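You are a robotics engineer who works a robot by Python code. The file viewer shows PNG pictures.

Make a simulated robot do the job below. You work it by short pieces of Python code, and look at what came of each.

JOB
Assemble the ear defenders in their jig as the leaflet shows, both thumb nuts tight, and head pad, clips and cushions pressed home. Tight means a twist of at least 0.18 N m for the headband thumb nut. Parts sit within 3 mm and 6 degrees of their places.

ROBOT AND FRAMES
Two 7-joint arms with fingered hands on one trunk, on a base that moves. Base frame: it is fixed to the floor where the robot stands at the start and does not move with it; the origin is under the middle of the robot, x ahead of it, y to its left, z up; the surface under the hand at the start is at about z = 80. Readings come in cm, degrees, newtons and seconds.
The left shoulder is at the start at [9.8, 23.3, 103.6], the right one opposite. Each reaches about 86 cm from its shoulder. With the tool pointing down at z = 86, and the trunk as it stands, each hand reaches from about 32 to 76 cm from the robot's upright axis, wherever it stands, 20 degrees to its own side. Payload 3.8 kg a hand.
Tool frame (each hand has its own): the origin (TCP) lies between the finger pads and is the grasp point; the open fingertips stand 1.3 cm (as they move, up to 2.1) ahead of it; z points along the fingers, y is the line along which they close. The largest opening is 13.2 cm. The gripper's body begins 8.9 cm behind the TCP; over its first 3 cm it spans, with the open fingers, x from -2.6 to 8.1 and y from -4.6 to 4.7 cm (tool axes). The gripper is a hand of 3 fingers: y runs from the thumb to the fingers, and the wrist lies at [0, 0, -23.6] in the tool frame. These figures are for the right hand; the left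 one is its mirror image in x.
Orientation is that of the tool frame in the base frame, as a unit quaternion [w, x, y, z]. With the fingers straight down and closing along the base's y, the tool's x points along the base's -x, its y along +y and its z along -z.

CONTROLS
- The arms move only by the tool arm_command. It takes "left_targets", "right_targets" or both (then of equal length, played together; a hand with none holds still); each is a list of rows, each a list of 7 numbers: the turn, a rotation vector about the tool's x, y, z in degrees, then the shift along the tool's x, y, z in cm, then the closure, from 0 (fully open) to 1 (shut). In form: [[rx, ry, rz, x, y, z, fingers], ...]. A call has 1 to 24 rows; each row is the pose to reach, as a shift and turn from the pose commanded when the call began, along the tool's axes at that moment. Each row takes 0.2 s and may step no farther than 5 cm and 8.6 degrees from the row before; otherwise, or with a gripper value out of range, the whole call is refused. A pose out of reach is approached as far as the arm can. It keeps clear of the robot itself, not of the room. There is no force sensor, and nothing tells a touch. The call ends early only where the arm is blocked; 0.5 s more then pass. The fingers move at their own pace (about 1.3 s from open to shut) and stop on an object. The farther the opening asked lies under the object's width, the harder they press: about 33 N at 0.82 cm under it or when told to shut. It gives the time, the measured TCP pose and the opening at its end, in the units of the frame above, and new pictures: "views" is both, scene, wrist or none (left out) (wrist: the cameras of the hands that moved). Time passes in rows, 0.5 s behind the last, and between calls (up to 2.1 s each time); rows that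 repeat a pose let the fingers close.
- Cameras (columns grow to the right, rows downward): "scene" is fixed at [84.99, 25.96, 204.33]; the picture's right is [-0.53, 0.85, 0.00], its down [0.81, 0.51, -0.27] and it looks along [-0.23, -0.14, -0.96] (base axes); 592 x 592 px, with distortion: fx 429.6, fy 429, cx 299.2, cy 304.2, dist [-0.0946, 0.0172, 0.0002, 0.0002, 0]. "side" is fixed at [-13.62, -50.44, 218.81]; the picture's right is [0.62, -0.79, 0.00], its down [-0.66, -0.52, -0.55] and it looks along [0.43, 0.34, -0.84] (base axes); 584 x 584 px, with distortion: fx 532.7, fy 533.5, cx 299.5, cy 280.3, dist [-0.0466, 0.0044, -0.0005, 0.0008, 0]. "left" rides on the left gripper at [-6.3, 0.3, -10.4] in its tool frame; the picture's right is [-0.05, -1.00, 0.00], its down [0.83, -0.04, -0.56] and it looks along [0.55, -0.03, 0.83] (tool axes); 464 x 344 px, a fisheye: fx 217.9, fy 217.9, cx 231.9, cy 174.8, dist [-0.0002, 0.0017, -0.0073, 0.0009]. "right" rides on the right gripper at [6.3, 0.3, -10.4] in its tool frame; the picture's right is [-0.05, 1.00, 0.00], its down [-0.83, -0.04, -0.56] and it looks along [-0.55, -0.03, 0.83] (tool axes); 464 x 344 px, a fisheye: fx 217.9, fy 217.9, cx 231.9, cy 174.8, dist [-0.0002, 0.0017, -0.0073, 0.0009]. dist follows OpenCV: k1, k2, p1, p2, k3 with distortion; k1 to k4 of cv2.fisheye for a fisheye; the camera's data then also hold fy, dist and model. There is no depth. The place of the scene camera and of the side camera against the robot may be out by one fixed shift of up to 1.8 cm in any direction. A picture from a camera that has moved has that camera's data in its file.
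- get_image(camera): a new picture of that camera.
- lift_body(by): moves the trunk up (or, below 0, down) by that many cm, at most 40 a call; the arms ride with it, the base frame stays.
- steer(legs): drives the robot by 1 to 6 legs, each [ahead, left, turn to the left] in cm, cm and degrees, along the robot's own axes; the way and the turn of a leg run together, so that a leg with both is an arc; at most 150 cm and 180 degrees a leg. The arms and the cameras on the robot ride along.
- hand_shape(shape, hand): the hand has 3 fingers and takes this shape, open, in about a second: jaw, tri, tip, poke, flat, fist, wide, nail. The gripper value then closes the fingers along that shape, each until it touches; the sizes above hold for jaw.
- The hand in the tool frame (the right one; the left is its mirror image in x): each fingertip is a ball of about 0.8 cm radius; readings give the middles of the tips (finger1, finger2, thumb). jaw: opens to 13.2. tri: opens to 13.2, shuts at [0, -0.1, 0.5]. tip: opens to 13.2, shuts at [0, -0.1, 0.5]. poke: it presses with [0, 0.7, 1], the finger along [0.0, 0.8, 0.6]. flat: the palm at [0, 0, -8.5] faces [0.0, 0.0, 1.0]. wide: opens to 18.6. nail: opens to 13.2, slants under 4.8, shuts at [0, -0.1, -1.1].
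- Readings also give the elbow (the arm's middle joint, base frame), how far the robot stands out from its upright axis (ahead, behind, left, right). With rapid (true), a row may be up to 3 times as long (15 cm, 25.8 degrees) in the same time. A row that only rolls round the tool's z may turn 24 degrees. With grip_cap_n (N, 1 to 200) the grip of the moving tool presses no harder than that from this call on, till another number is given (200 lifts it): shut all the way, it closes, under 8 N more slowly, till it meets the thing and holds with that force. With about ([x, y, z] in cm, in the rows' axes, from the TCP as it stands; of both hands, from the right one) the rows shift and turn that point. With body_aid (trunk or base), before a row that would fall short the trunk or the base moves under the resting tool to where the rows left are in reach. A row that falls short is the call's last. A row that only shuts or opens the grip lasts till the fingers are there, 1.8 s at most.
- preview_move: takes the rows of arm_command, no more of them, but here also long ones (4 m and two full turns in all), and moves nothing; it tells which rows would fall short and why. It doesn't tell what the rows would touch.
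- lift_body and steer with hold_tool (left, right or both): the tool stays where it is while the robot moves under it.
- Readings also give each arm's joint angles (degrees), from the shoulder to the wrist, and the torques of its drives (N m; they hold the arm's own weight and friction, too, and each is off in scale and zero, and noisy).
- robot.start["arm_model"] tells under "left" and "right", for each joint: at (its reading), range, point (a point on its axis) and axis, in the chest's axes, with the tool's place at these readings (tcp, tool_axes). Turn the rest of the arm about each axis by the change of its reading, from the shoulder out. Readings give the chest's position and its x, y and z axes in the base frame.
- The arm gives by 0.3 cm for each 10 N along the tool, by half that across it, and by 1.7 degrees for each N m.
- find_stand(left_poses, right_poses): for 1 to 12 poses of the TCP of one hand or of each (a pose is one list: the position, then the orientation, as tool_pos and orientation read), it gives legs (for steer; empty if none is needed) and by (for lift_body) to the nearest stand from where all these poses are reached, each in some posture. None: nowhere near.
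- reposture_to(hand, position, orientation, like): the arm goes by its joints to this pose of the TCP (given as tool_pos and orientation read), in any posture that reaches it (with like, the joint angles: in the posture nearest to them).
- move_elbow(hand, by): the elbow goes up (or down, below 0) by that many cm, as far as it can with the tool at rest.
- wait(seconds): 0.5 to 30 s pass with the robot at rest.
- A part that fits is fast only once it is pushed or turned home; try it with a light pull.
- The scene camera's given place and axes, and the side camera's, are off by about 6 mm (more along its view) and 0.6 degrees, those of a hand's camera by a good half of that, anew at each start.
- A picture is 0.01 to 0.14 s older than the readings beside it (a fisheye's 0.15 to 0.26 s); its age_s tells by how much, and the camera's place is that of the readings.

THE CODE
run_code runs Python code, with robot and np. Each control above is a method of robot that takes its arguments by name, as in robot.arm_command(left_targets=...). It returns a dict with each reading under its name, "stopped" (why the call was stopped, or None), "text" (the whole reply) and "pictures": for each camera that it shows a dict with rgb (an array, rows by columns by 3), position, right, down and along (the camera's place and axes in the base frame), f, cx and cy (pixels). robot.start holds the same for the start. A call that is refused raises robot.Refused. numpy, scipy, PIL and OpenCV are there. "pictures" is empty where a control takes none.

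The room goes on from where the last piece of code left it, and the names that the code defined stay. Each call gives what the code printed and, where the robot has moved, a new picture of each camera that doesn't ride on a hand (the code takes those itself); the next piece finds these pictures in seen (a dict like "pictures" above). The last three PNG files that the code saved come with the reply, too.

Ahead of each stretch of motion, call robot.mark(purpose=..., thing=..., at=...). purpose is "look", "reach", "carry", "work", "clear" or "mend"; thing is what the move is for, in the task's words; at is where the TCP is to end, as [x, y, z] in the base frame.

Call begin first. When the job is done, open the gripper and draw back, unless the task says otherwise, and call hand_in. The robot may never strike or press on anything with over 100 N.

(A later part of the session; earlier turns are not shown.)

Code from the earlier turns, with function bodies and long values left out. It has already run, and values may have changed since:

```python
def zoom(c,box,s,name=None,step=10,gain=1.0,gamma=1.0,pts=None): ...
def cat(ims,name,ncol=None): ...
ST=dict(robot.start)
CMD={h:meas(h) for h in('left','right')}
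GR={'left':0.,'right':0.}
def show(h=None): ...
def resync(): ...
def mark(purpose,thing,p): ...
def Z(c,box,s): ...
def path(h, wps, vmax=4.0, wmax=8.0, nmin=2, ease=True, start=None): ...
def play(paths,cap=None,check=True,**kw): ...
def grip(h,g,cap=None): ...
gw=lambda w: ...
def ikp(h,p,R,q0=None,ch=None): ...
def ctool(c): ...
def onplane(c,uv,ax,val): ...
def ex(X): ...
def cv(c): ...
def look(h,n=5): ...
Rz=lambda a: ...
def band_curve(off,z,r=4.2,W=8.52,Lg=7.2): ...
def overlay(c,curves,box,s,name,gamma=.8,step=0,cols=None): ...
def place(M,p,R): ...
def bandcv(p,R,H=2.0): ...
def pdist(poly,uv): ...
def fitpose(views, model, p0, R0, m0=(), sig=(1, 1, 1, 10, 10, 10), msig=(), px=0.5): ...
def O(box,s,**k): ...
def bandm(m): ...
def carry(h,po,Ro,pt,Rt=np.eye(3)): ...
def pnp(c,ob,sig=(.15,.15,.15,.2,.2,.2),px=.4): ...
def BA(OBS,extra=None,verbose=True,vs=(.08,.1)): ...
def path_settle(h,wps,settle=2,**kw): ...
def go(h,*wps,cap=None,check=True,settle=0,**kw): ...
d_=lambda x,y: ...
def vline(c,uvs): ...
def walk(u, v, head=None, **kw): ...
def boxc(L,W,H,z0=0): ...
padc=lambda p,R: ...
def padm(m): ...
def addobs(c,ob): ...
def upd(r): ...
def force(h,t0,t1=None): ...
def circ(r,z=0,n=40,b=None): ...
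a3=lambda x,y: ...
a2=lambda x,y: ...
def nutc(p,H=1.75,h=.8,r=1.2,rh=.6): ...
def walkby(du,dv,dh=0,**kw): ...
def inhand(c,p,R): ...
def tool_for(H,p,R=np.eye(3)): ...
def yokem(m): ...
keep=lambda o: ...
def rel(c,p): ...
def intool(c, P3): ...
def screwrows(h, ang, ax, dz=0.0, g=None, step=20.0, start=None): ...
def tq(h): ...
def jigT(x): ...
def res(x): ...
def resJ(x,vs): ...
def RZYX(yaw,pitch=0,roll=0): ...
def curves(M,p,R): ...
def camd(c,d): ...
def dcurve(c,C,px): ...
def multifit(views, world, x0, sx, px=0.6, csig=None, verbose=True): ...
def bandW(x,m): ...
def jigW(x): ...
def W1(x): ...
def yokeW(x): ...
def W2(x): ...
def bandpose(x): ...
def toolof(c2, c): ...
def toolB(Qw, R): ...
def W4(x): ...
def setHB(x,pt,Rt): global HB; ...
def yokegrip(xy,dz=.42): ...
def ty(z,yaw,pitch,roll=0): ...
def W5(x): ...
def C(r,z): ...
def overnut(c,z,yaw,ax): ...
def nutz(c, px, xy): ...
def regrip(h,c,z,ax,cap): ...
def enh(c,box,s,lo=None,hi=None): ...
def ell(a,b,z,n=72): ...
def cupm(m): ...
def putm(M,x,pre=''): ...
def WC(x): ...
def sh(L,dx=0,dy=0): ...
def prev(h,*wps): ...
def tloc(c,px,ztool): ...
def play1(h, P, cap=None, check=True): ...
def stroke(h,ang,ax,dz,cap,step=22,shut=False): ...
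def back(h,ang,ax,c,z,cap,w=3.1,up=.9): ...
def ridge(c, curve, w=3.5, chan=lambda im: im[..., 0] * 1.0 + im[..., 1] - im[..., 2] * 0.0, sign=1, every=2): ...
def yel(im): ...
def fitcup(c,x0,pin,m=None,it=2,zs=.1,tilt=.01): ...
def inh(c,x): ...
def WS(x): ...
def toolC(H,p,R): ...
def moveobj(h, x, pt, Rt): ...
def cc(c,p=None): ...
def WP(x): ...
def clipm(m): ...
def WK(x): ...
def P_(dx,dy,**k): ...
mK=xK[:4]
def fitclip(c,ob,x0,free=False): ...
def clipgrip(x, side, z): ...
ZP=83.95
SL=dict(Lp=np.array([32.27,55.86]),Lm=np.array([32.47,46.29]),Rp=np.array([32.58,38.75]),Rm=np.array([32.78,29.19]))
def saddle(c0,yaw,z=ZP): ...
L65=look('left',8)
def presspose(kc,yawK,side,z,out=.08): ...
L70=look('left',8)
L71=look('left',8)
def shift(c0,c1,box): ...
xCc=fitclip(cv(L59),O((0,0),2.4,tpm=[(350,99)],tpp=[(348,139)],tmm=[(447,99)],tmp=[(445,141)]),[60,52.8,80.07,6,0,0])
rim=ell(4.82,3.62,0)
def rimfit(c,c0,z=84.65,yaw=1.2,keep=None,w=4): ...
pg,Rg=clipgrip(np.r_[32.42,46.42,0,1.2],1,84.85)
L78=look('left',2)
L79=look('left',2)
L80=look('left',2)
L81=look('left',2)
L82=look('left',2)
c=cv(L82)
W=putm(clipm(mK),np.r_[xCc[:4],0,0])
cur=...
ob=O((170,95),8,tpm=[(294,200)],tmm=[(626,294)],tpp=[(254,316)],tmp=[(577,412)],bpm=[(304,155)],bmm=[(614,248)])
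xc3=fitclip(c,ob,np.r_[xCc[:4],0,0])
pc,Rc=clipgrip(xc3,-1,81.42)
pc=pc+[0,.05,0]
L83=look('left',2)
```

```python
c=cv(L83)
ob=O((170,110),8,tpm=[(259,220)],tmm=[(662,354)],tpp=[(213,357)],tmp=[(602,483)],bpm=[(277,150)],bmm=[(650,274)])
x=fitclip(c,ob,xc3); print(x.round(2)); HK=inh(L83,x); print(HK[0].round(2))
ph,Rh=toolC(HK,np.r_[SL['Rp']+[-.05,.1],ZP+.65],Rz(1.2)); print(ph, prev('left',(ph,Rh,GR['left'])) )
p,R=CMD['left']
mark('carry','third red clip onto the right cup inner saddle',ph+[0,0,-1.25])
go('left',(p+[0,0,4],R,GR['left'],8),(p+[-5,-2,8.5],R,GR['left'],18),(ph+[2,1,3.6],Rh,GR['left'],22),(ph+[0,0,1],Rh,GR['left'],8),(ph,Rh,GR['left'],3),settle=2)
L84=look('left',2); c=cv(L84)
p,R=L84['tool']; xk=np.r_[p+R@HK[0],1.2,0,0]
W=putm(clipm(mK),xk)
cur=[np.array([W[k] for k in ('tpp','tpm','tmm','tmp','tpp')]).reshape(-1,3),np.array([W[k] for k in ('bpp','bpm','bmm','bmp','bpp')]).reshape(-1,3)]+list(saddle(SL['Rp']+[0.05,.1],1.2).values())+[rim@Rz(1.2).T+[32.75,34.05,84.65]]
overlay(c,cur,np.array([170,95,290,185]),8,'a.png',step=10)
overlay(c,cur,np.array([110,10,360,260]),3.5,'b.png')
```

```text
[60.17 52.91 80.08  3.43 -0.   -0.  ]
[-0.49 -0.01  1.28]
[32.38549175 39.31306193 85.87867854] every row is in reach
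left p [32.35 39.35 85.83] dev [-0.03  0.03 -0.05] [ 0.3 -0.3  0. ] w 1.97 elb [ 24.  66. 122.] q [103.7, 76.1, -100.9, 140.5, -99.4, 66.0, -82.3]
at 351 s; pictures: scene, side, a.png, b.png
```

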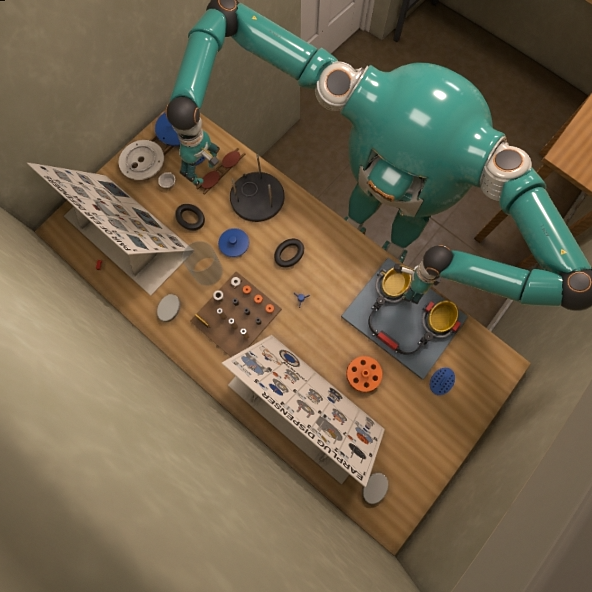

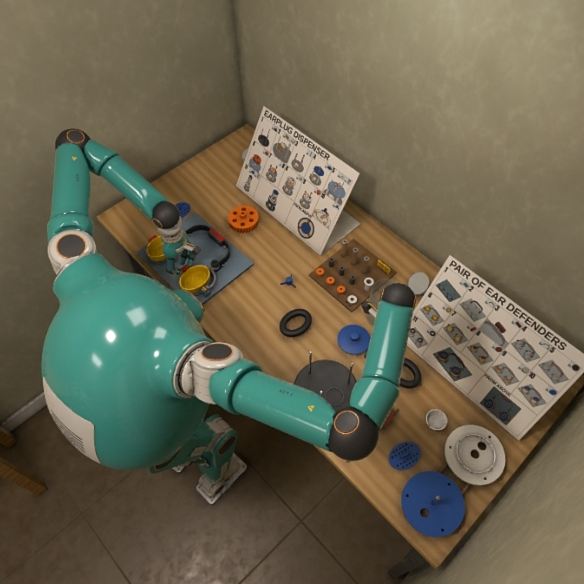

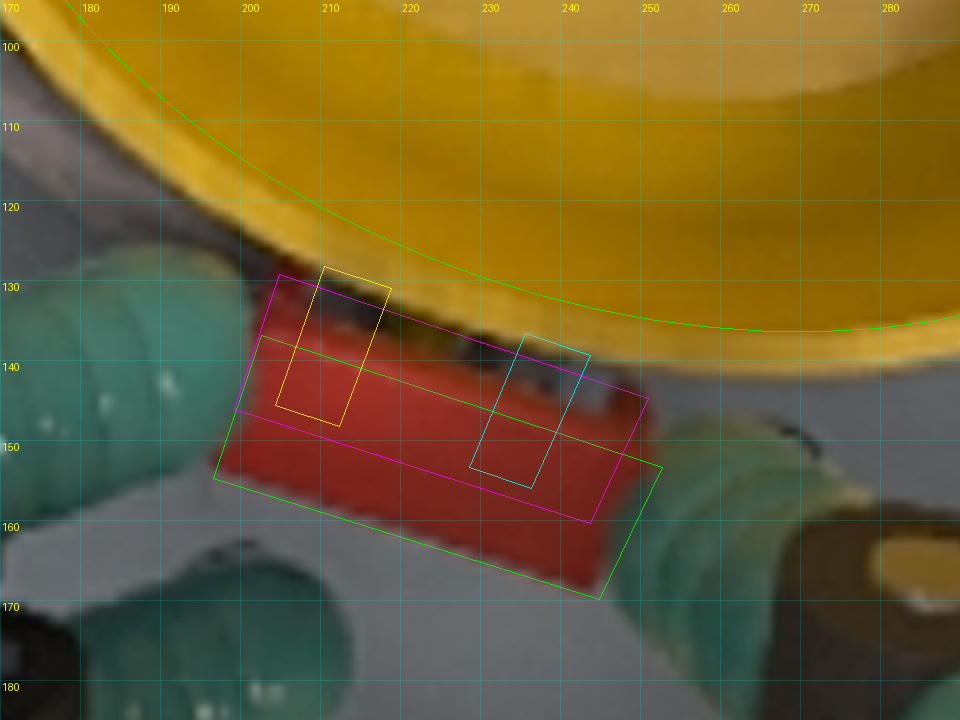

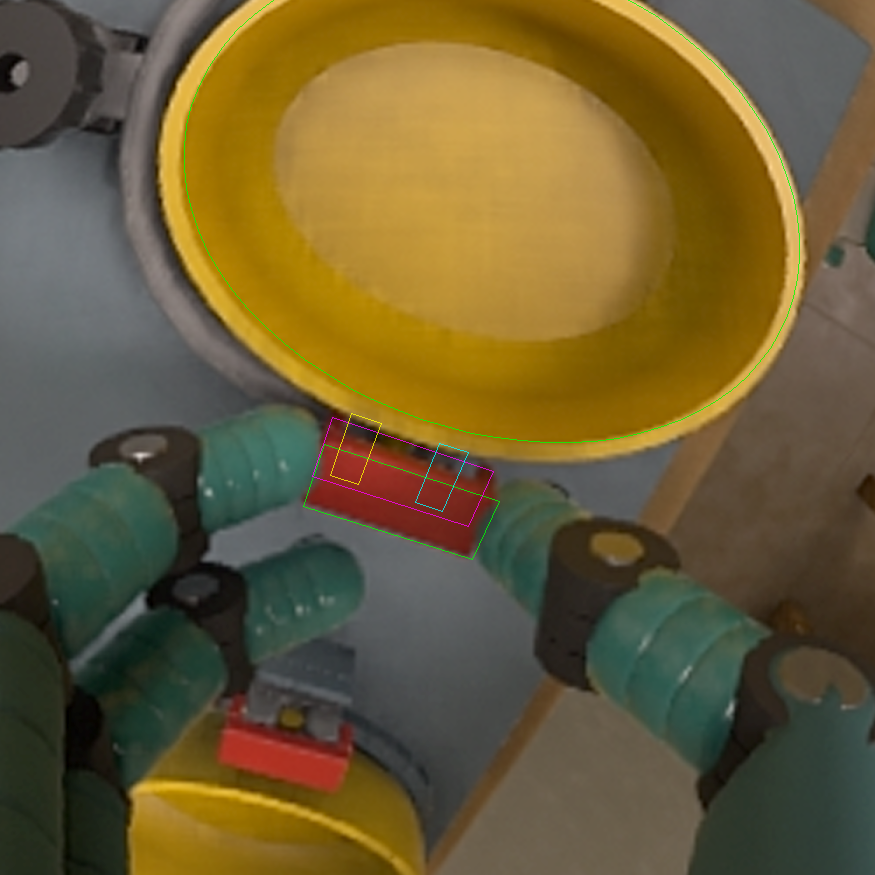

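```python
def rimfit2(c,c0,z=84.65,yaw=1.2,w=5,sz=.3,sab=.1,keep=None,it=2):
    x=np.r_[c0,z,yaw,4.82,3.62]; im=c['rgb'].astype(float)
    wf=lambda x:dict(rim=ell(x[4],x[5],0)@Rz(x[3]).T+x[:3])
    x00=x.copy()
    for i in range(it):
        pts=ridge(c,wf(x)['rim'],w=w if i==0 else 3,every=1)
        px=lambda q:im[int(round(q[1])),int(round(q[0]))]
        pts=[q for q in pts if px(q)[0]>150 and px(q)[2]<.72*px(q)[0] and px(q)[1]>.68*px(q)[0]]
        if keep: pts=[q for q in pts if keep(q)]
        x=multifit([(c,[('rim',q) for q in pts])],wf,x00,[1,1,sz,2,sab,sab],csig=[[1e-3]*6],verbose=False)[0]
    return x,wf(x)['rim'],pts
for sz,sab in ((.02,.3),(.5,.01),(.3,.1)):
    x,cu,pts=rimfit2(c,[32.85,34.2],sz=sz,sab=sab); print(x.round(2),len(pts))
ob=O((110,10),3.5,tpm=[(223,733)],tmm=[(349,756)],tmp=[(338,791)],tpp=[(221,762)])
print(fitclip(c,ob,np.r_[32.47,46.4,83.4,1.2,0,0]).round(2))
overlay(c,[cu],np.array([110,10,360,260]),3.5,'b.png')
zoom(c,np.array([195,118,260,160]),15,'a.png',gamma=.55,step=5)
```

```text
[32.88 34.21 84.65  1.22  4.96  3.68] 55
[32.92 34.16 84.96  1.43  4.82  3.62] 57
[32.91 34.19 84.83  1.38  4.88  3.6 ] 55
[32.61 46.32 83.4   5.97  0.   -0.  ]
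at 351 s; pictures: b.png, a.png
```

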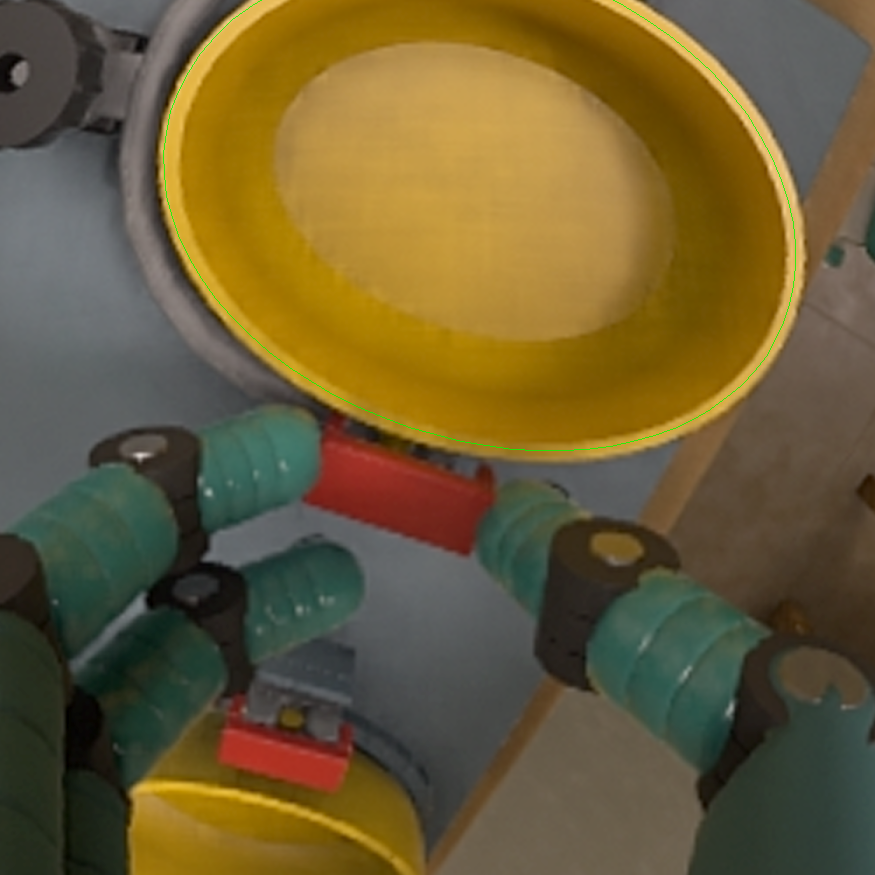

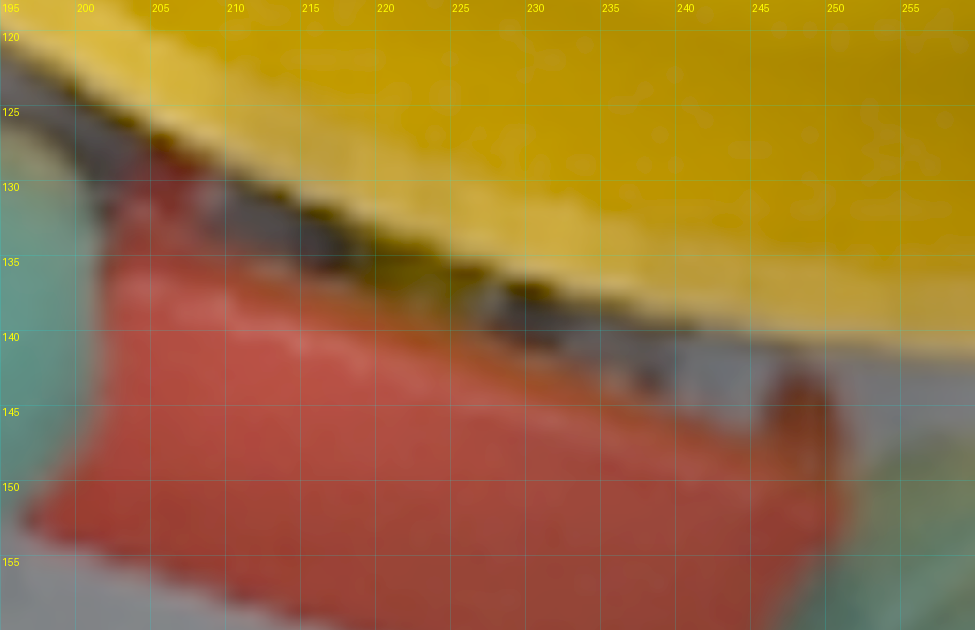

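```python
ob=O((195,118),15,tpm=[(103,275)],tmm=[(858,505)],tpp=[(15,520)],bmm=[(832,372)],bpm=[(140,150)])+O((170,95),8,tmp=[(592,590)])
x=fitclip(c,ob,xk); print(x.round(2)); HK=inh(L84,x); print(HK[0].round(2))
tg=np.array([32.79,38.98]); d=np.r_[tg-x[:2],0]; print(d, 1.3-x[3])
p,R=CMD['left']; R1=Rz(np.clip(1.3-x[3],-3,3))@R
kc=p+R@HK[0]+d
p1=kc-R1@HK[0]
t0=tq('left')
go('left',(p1+[0,0,-.15],R1,GR['left'],1.5),(np.r_[p1[:2],85.0],R1,GR['left'],1.5),settle=2)
print(force('left',t0).round(1))
L85=look('left',2); c=cv(L85)
zoom(c,np.array([185,115,270,175]),11,'a.png',gamma=.55,step=5)
```

```text
[32.64 38.71 84.44  1.31 -0.   -0.  ]
[-0.57  0.03  1.28]
[0.14906415 0.27455689 0.        ] -0.013978562430948305
left p [32.54 39.67 84.99] dev [ 0.01  0.08 -0.01] [-0.1 -0.2  0. ] w 1.94 elb [ 24.  65. 122.] q [106.2, 76.4, -103.6, 140.6, -100.4, 64.9, -82.0]
[ 0.3 -0.1  1.4]
at 352 s; pictures: scene, side, a.png
```

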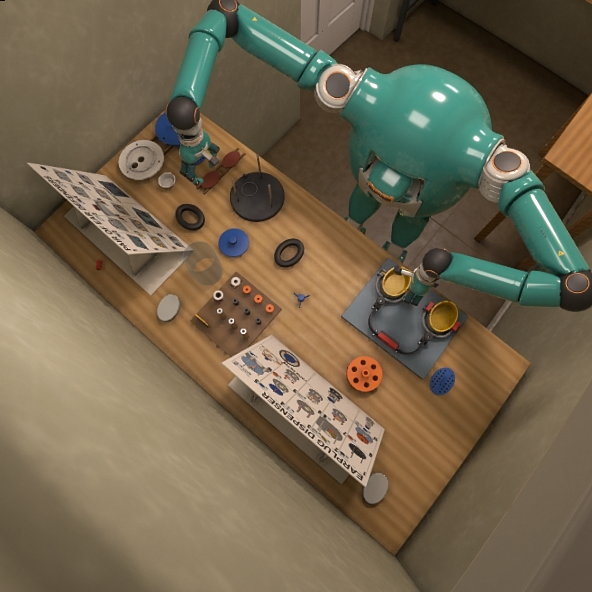

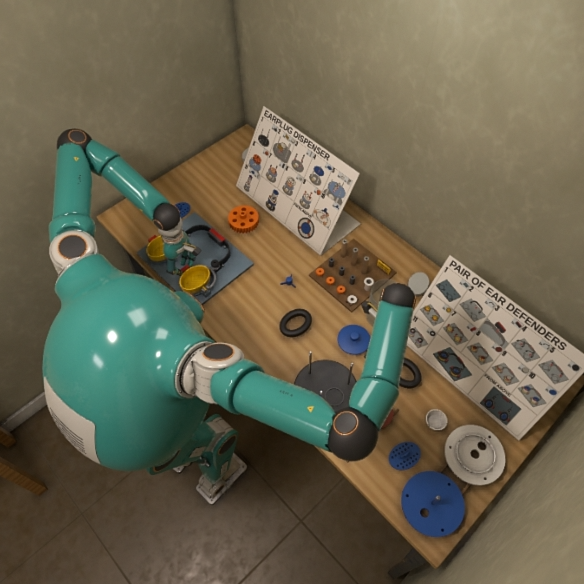

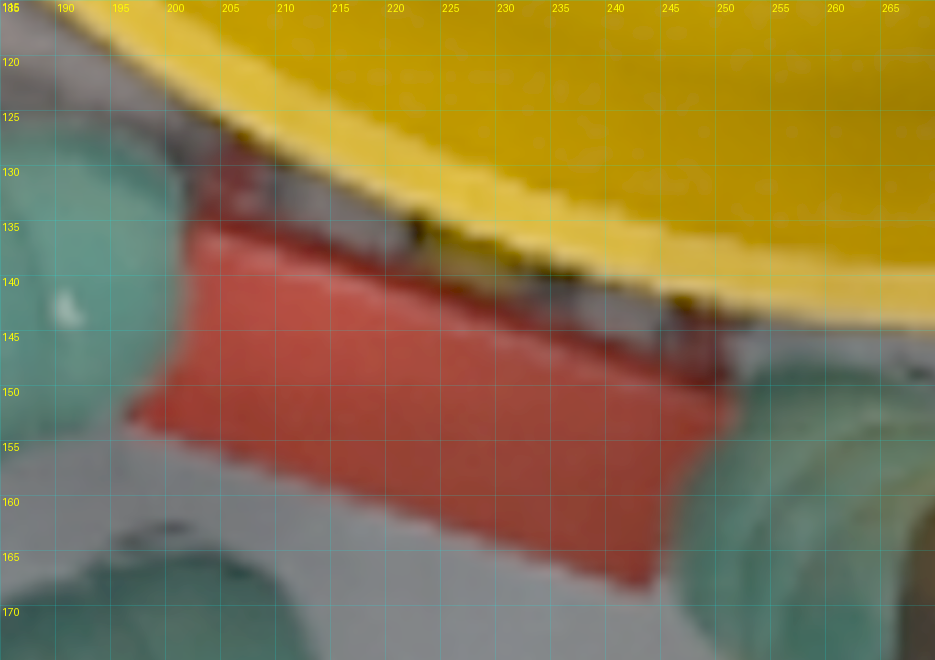

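```python
p,R=CMD['left']
p1=np.r_[p[:2],84.68]
kc=p1+R@HK[0]; print(kc)
go('left',(p1,R,GR['left'],1.2))
print(force('left',t0).round(1))
mark('clear','third red clip',p1+[0,0,1.8])
grip('left',gw(3.3),6)
L86=look('left',2)
pp,Rp_=presspose(kc,1.2,-1,86.4); pp=pp+[-.05,0,0]
mark('work','press the third red clip home',np.r_[pp[:2],84.7])
go('left',(p1+[0,0,1.6],R,gw(3.3),4),(pp,Rp_,gw(.45),3),cap=25,settle=4)
L87=look('left',2); t0=tq('left')
print(ST['left_fingertips'])
cat([zoom(cv(k),np.array([175,110,275,190]),6.5,None,gamma=.6,step=10) for k in (L86,L87)],'a.png')
p,R=L87['tool']; print((np.array(ST['left_fingertips'])@R.T+p).round(2))
```

```text
[32.74794822 39.05408604 83.3958671 ]
left p [32.51 39.54 84.63] dev [-0.03 -0.05 -0.05] [-0.1 -0.2  0. ] w 1.94 elb [ 25.  65. 122.] q [105.7, 76.0, -103.7, 140.6, -101.0, 64.7, -81.6]
[0.3 0.4 3.2]
left p [32.47 39.61 84.63] dev [-0.07  0.02 -0.05] [-0.1 -0.2  0. ] w 3.25 elb [ 25.  65. 121.] q [105.7, 76.0, -103.8, 140.6, -101.1, 64.7, -81.5]
  tips [[-1.17, 2.49, 0.53], [1.15, 2.35, 0.51], [0.0, -2.55, 0.5]]
left p [32.5  39.78 86.27] dev [ 0.08  0.11 -0.13] [-0.2 -0.1  0.3] w 0.53 elb [ 24.  66. 122.] q [106.8, 77.9, -101.4, 141.7, -98.0, 66.5, -70.8]
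[[-1.22, 0.93, 0.43], [1.17, 0.83, 0.4], [0.04, -0.89, 0.26]]
[[33.94 39.09 85.88]
 [32.63 41.09 85.9 ]
 [31.73 39.24 86.04]]
at 356 s; pictures: scene, side, a.png
```

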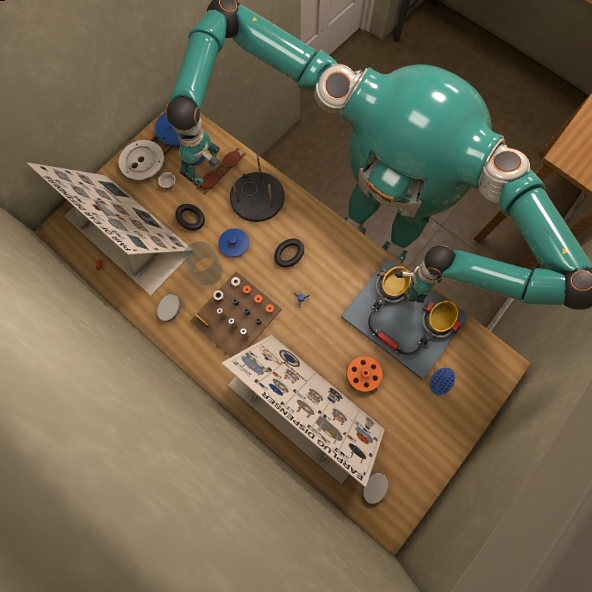

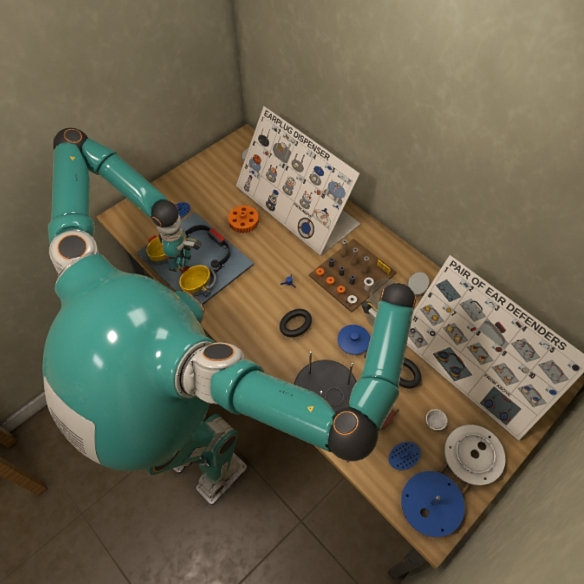

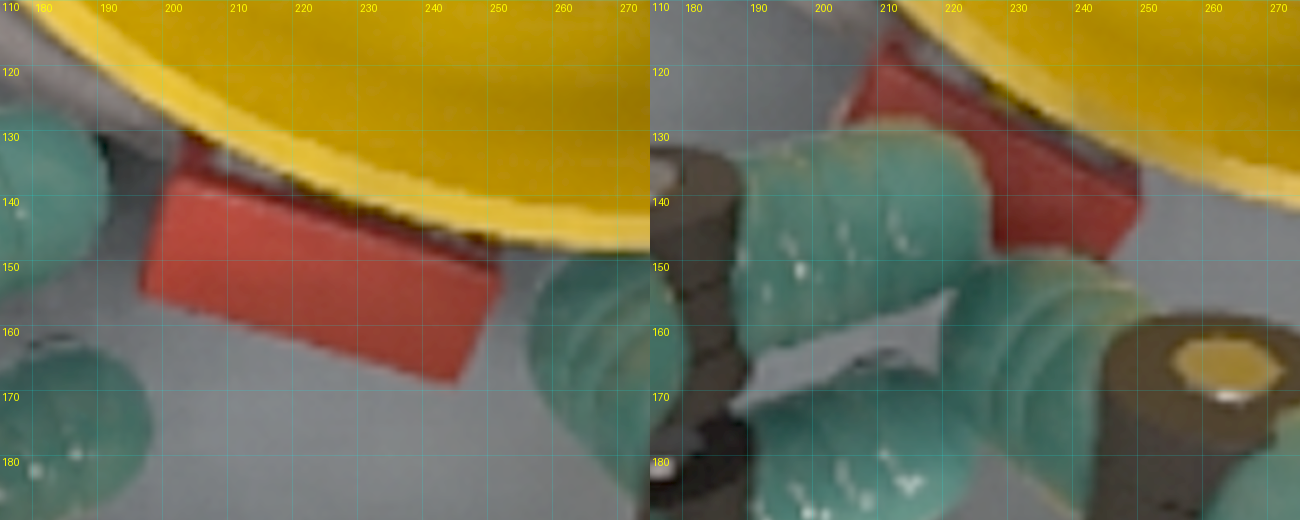

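```python
p,R=CMD['left']; pz=p+[-.05,-.1,0]
go('left',(np.r_[pz[:2],85.9],R,GR['left'],2),(np.r_[pz[:2],84.75],R,GR['left'],1.5),settle=1); print(force('left',t0).round(1),ST['left_fingertips'])
f=force('left',t0)[2]
if f<25:
    go('left',(np.r_[pz[:2],84.75-(28-f)*.035],R,GR['left'],1.5),settle=1); print(force('left',t0).round(1),ST['left_fingertips'])
L88=look('left',2)
cat([zoom(cv(k),np.array([175,110,275,190]),6.5,None,gamma=.6,step=10) for k in (L87,L88)],'a.png')
```

```text
left p [32.41 39.58 85.43] dev [0.03 0.   0.68] [-0.6 -0.4  0.4] w 0.66 elb [ 24.  66. 122.] q [105.4, 77.1, -101.6, 141.1, -100.0, 65.9, -70.1]
[ 1.4  2.1 20.1] [[-1.16, 0.61, 0.19], [1.23, 0.38, 0.26], [0.01, -0.32, 0.02]]
left p [32.47 39.41 85.45] dev [ 0.09 -0.16  0.97] [-0.3 -0.5 -0.2] w 0.55 elb [ 24.  66. 122.] q [105.1, 76.9, -101.5, 141.0, -100.0, 65.8, -69.7]
[ 0.6 -0.1 23.8] [[-1.25, 0.5, 0.07], [1.17, 0.53, 0.42], [0.0, -0.32, -0.12]]
at 358 s; pictures: scene, side, a.png
```

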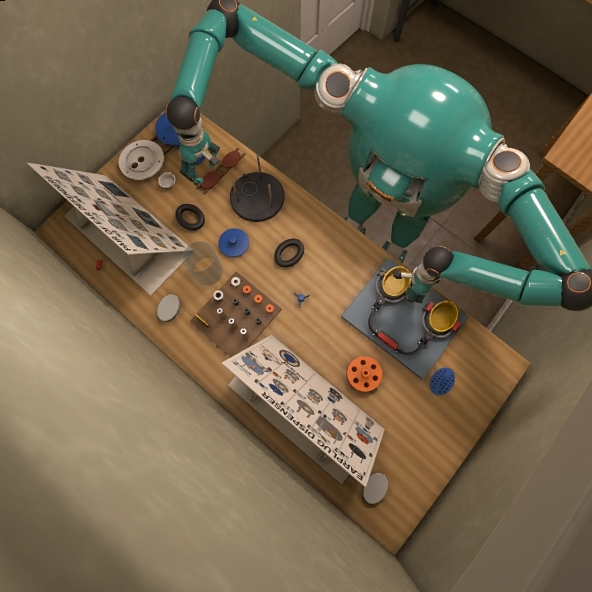

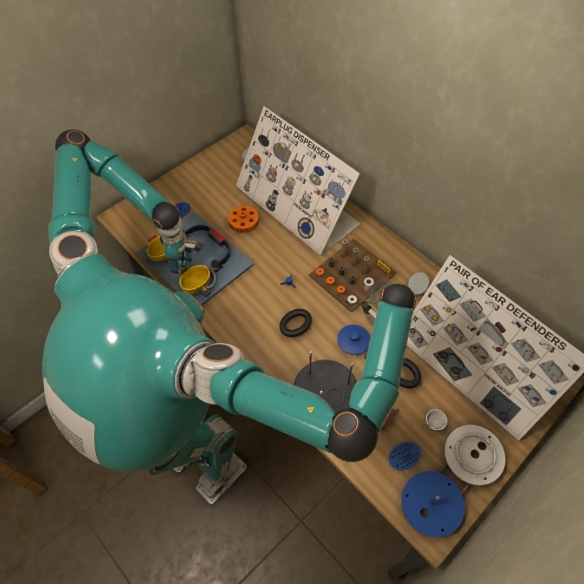

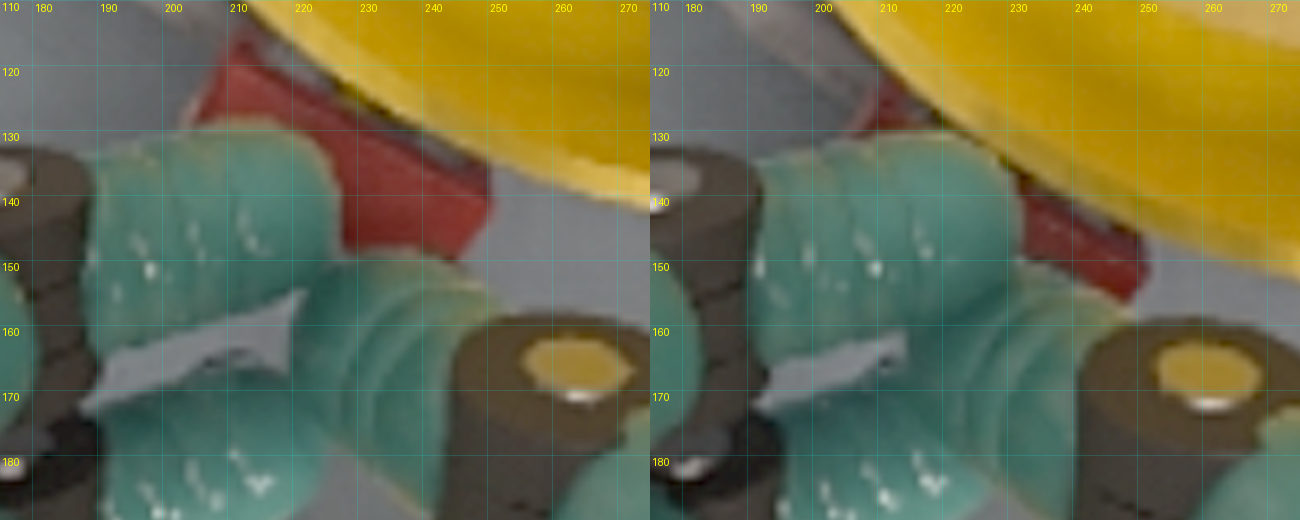

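```python
p,R=CMD['left']
pg,Rg=clipgrip(np.r_[32.75,39.0,0,1.2],-1,84.85)
mark('work','try the third red clip with a light pull',pg)
go('left',(np.r_[p[:2],86.3],R,GR['left'],4),(pg+[0,0,1.45],Rg,gw(3.4),2),(pg+[0,0,1.3],Rg,gw(3.4),.7),(pg,Rg,gw(3.4),3),cap=6)
grip('left',gw(1.4),6); t0=tq('left')
L89=look('left',2)
go('left',(pg+[0,0,.5],Rg,GR['left'],2),settle=2); print(force('left',t0).round(1))
L90=look('left',2)
cat([zoom(cv(k),np.array([175,105,275,195]),6,None,gamma=.7,step=10) for k in (L89,L90)],'a.png')
cat([zoom(cv(k),np.array([60,0,400,344]),2,None,gamma=.7,step=0) for k in (L89,L90)],'b.png')
```

```text
left p [32.73 39.75 84.83] dev [ 0.08  0.15 -0.02] [-0.3 -0.2 -0.2] w 3.34 elb [ 25.  65. 122.] q [105.1, 76.3, -102.7, 140.4, -100.8, 65.1, -83.9]
left p [32.66 39.65 84.77] dev [ 0.01  0.06 -0.08] [-0.3 -0.2 -0.2] w 2.28 elb [ 24.  65. 121.] q [105.1, 76.3, -102.7, 140.4, -100.8, 65.1, -83.8]
  tips [[-1.18, 2.03, 0.52], [1.23, 1.6, 0.33], [-0.04, -1.97, 0.43]]
left p [32.6  39.6  85.36] dev [-0.05 -0.    0.01] [-0.3 -0.2 -0.2] w 2.24 elb [ 24.  66. 121.] q [105.5, 76.7, -102.4, 140.7, -100.1, 65.5, -84.0]
[ 0.7 -0.1 -2.3]
at 362 s; pictures: scene, side, a.png, b.png
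```

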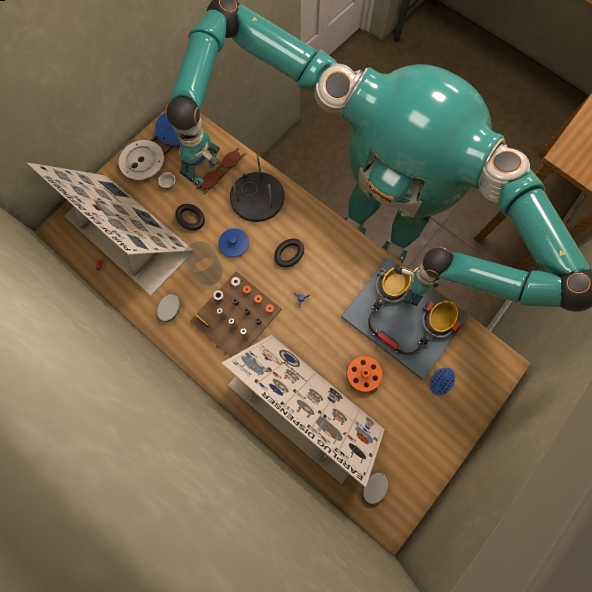

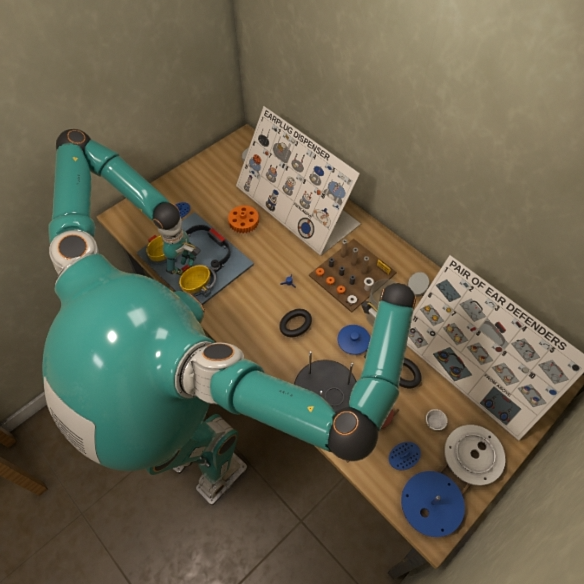

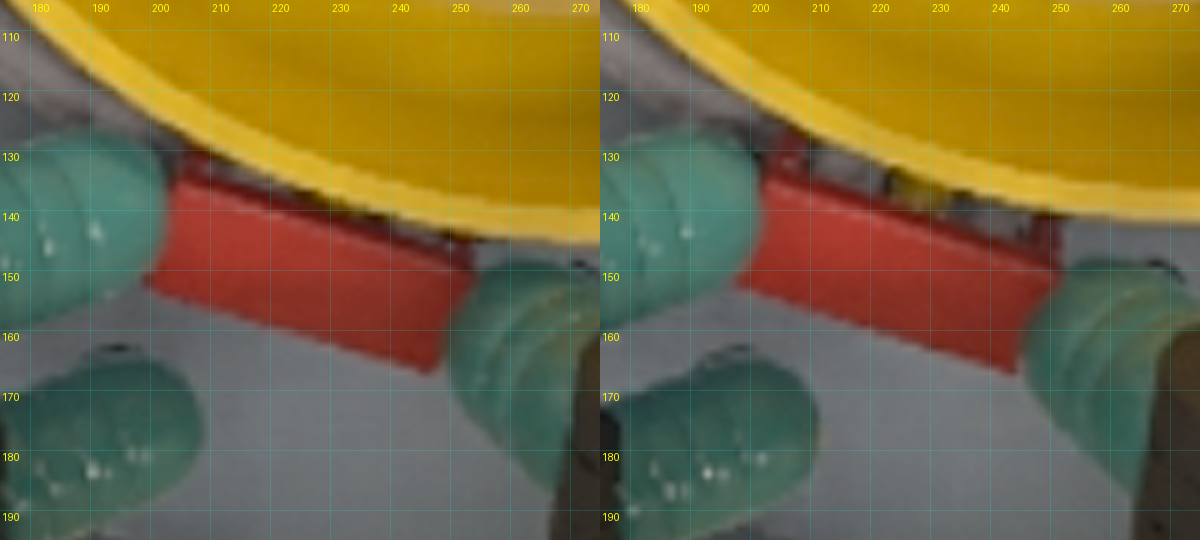

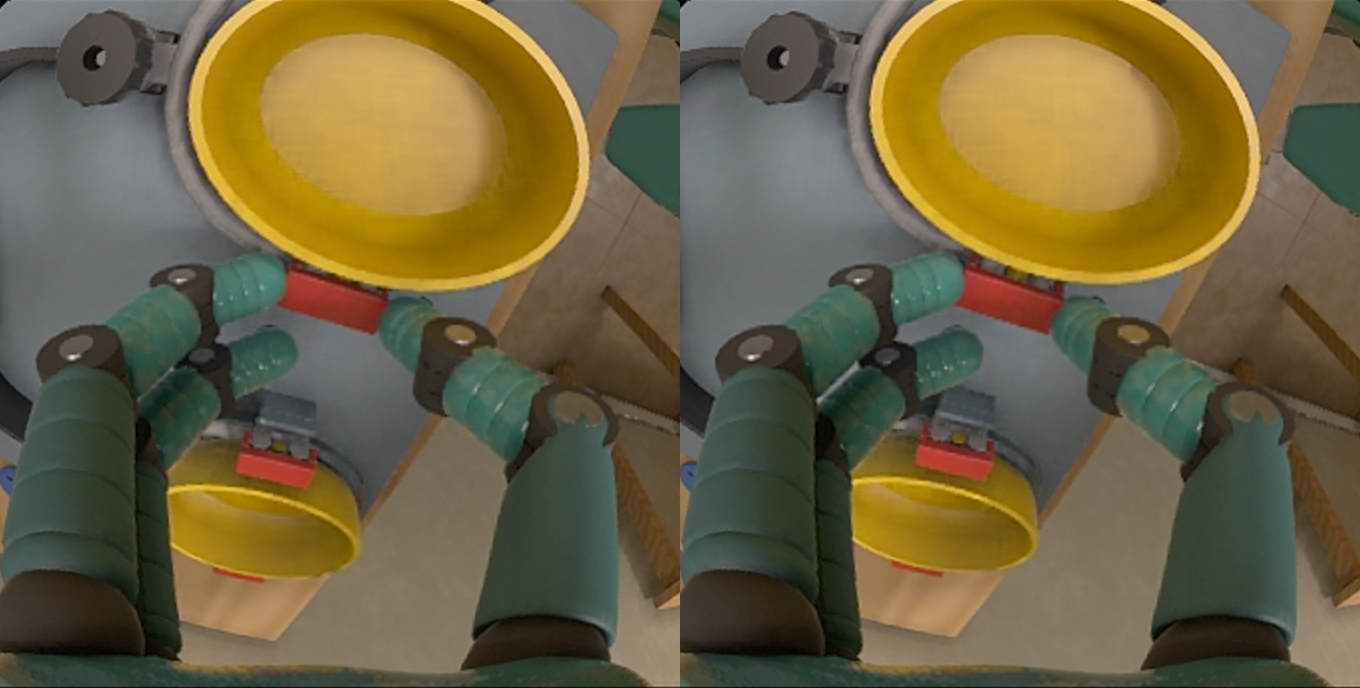

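```python
for i in range(58,74):
    k=globals().get('L%d'%i)
    if k is not None: print(i,k['tool'][0].round(2),end=' | ')
```

```text
58 [32.69 51.03 84.72] | 59 [54.72 57.93 85.91] | 60 [54.63 58.39 81.35] | 61 [54.46 58.65 81.46] | 62 [54.54 58.58 83.5 ] | 63 [32.31 56.47 85.66] | 64 [32.14 56.37 84.92] | 65 [32.12 56.37 84.69] | 66 [32.05 56.48 86.17] | 67 [32.01 56.34 85.67] | 68 [32.15 56.45 85.89] | 69 [31.97 56.34 85.74] | 70 [32.08 56.25 84.59] | 71 [32.02 56.29 85.03] | 72 [55.11 62.   81.36] | 73 [32.48 45.73 85.86] |
at 362 s; pictures: none, as the robot has not moved
```

```python
cat([zoom(cv(k),np.array([185,110,265,180]),5.5,None,gamma=.6,step=10) for k in (L65,L70,L71)],'a.png')
cat([zoom(cv(k),np.array([185,110,265,180]),5.5,None,gamma=.6,step=10) for k in (L86,L89,L90)],'b.png')
for k,c0 in ((L65,[32.4,51.1]),(L70,[32.4,51.1]),(L71,[32.4,51.1]),(L86,[32.85,34.2]),(L89,[32.85,34.2]),(L90,[32.85,34.2])):
    x,cu,pts=rimfit2(cv(k),c0,z=84.8,sz=.3,sab=.01); print(x.round(2),len(pts))
```

```text
[32.51 51.17 84.92  3.56  4.83  3.6 ] 57
[32.48 51.04 84.83  2.64  4.83  3.61] 58
[32.41 51.08 85.16  2.85  4.82  3.62] 56
[32.89 34.2  84.95  1.27  4.83  3.6 ] 57
[32.88 34.25 84.81  3.63  4.83  3.61] 56
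[32.87 34.14 85.06  1.72  4.83  3.61] 59
at 362 s; pictures: a.png, b.png
```

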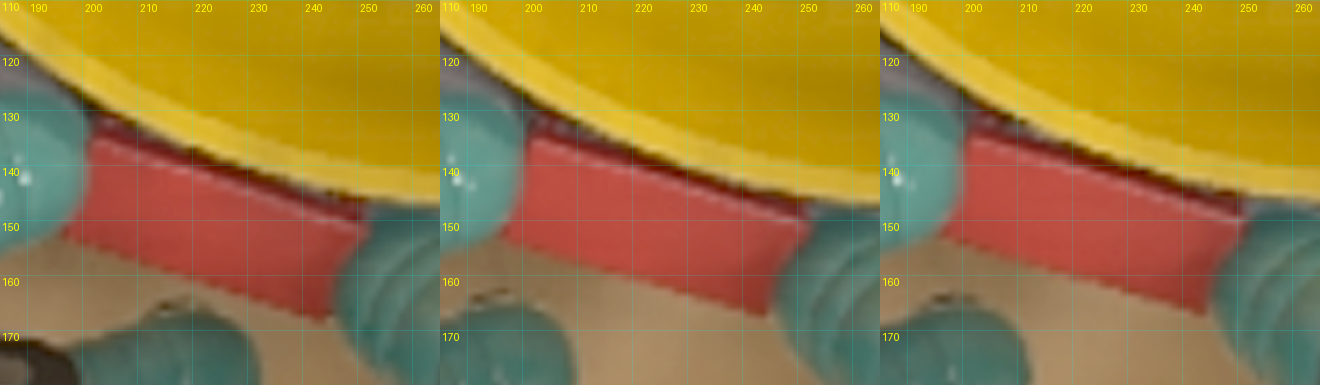

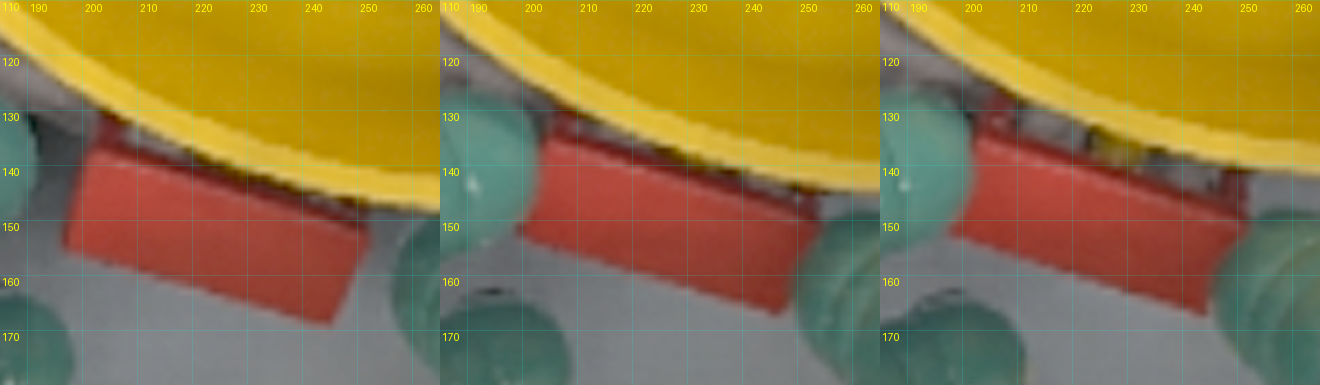

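```python
p,R=CMD['left']
mark('mend','third red clip, not latched: set it back and press harder',np.r_[p[:2],84.1])
p1=np.r_[p[:2]+[0,-.05],84.72]
go('left',(p1,R,GR['left'],1.5)); print(force('left',t0).round(1))
grip('left',gw(3.3),6)
L91=look('left',2)
pp,Rp_=presspose(np.array([32.72,38.95,0]),1.2,-1,86.4,out=.03)
go('left',(p1+[0,0,1.6],R,gw(3.3),4),(pp,Rp_,gw(.45),3),cap=25,settle=3); t0=tq('left')
go('left',(np.r_[pp[:2],85.9],Rp_,GR['left'],2),(np.r_[pp[:2],84.05],Rp_,GR['left'],1.8),settle=3); print(force('left',t0).round(1),ST['left_fingertips'])
L92=look('left',2)
cat([zoom(cv(k),np.array([175,110,275,190]),6.5,None,gamma=.6,step=10) for k in (L91,L92)],'a.png')
```

```text
left p [32.68 39.55 84.7 ] dev [ 0.03 -0.   -0.02] [-0.3 -0.2 -0.2] w 2.24 elb [ 25.  65. 121.] q [104.8, 76.1, -102.6, 140.4, -101.0, 65.2, -83.6]
[-0.7  0.4  1.6]
left p [32.68 39.66 84.71] dev [ 0.03  0.11 -0.01] [-0.3 -0.2 -0.2] w 3.2 elb [ 25.  65. 121.] q [104.7, 76.1, -102.6, 140.4, -101.2, 65.1, -83.5]
  tips [[-1.24, 2.54, 0.48], [1.2, 2.36, 0.5], [0.01, -2.45, 0.42]]
left p [32.47 39.41 86.35] dev [ 0.02 -0.11 -0.05] [ 0.1 -0.3 -0.1] w 0.32 elb [ 24.  66. 122.] q [107.1, 77.6, -101.8, 141.4, -97.7, 66.0, -70.4]
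left p [31.92 39.04 85.24] dev [-0.53 -0.48  1.19] [ 0.3 -0.6  0.2] w 0.83 elb [ 24.  66. 122.] q [105.1, 76.4, -102.0, 141.1, -100.0, 65.2, -69.5]
[-10.8  -4.4  35.1] [[-1.21, 0.21, 0.01], [1.25, 0.13, 0.22], [-0.01, -0.31, -0.2]]
at 367 s; pictures: scene, side, a.png
```

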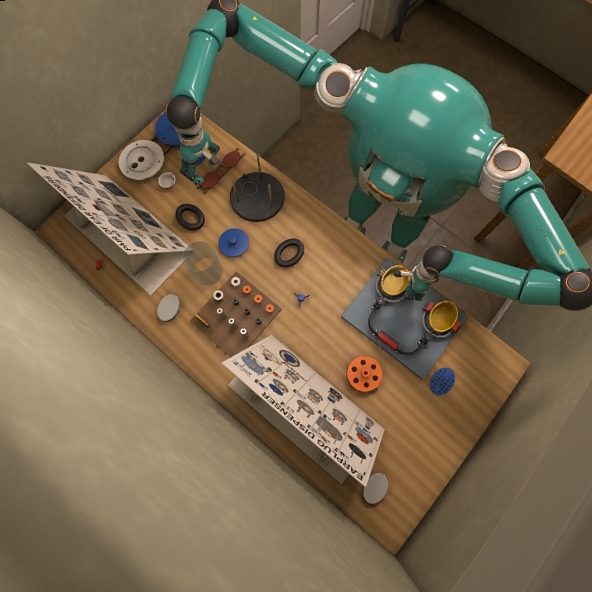

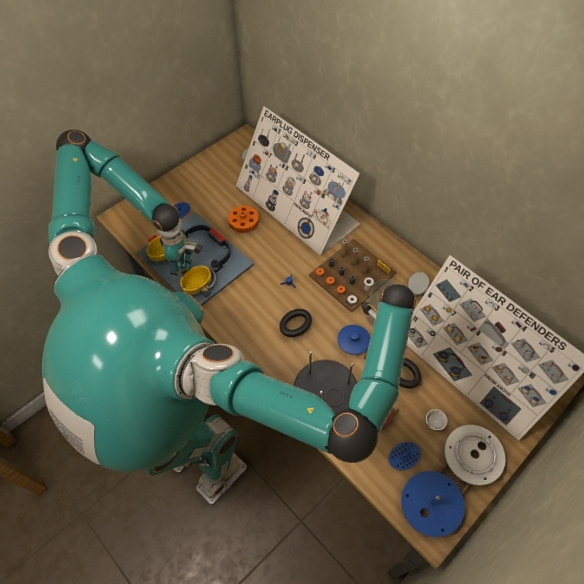

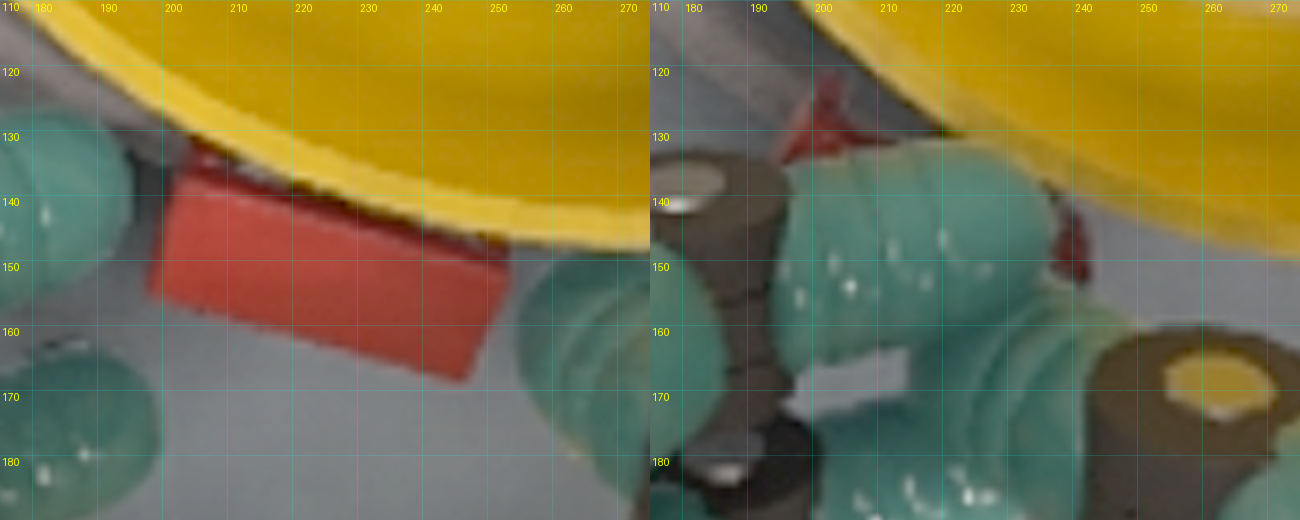

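```python
cat([zoom(cv(k),np.array([60,0,400,344]),2,None,gamma=.7,step=0) for k in (L88,L92)],'b.png')
for k in (L87,L88,L92):
    x,cu,pts=rimfit2(cv(k),[32.85,34.2],z=84.8,sz=.3,sab=.01); print(x.round(2),len(pts))
p,R=L92['tool']; print((np.array(ST['left_fingertips'])@R.T+p).round(2))
```

```text
[33.01 34.23 84.99  1.41  4.82  3.62] 59
[32.97 34.19 84.94  0.92  4.82  3.62] 55
[32.86 33.77 85.05  2.54  4.83  3.61] 47
[[32.83 38.08 85.28]
 [31.49 40.14 85.05]
 [31.76 38.84 85.48]]
at 367 s; pictures: b.png
```

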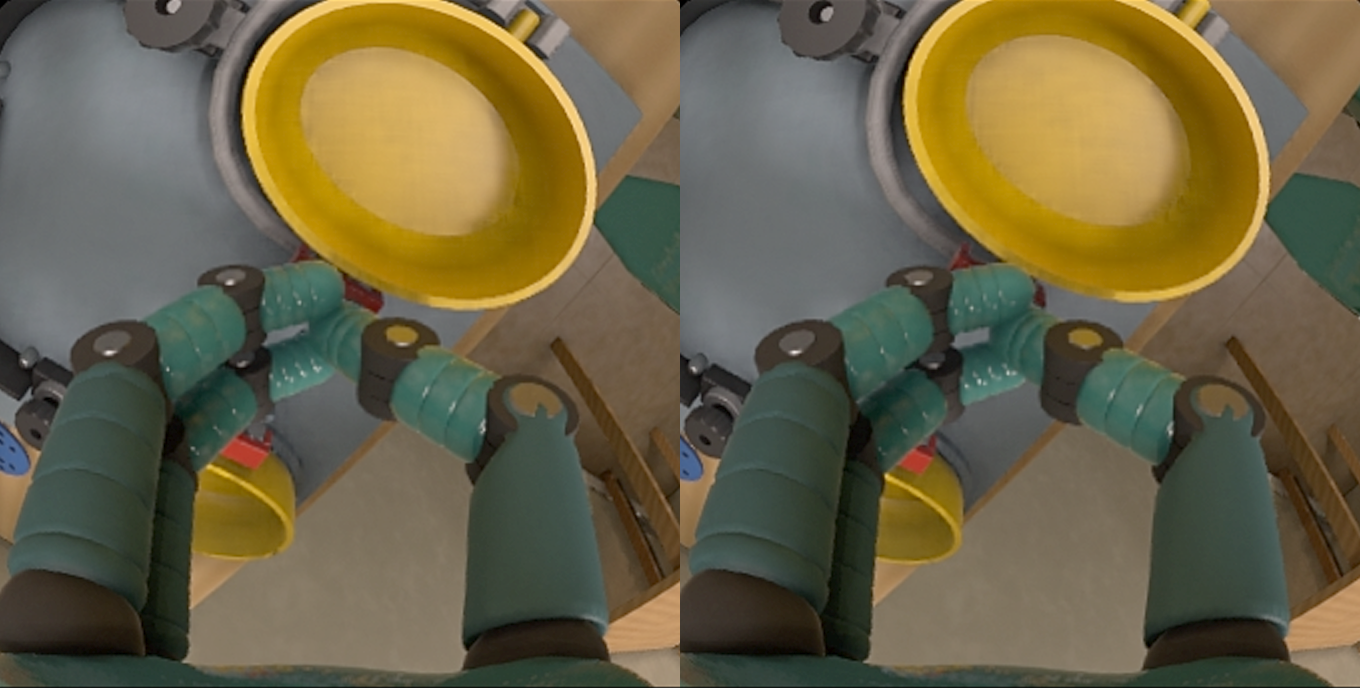

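```python
p,R=CMD['left']
go('left',(np.r_[p[:2],85.6],R,GR['left'],3),(np.r_[pg[:2],86.8],Rg,gw(3.4),3),cap=6,settle=3)
L93=look('left',2); c=cv(L93)
x,cu,pts=rimfit2(c,[32.85,34.1],z=84.8,sz=.3,sab=.01); print(x.round(2),len(pts))
overlay(c,[cu],np.array([110,0,380,270]),3.4,'b.png')
zoom(c,np.array([180,100,270,170]),10,'a.png',gamma=.6,step=10)
```

```text
left p [32.58 39.59 86.75] dev [-0.07 -0.01 -0.05] [ 0.  -0.2 -0. ] w 3.47 elb [ 24.  66. 123.] q [106.6, 77.3, -101.7, 140.5, -97.0, 66.0, -85.7]
[32.89 33.76 85.    1.9   4.82  3.62] 60
at 369 s; pictures: scene, side, b.png, a.png
```

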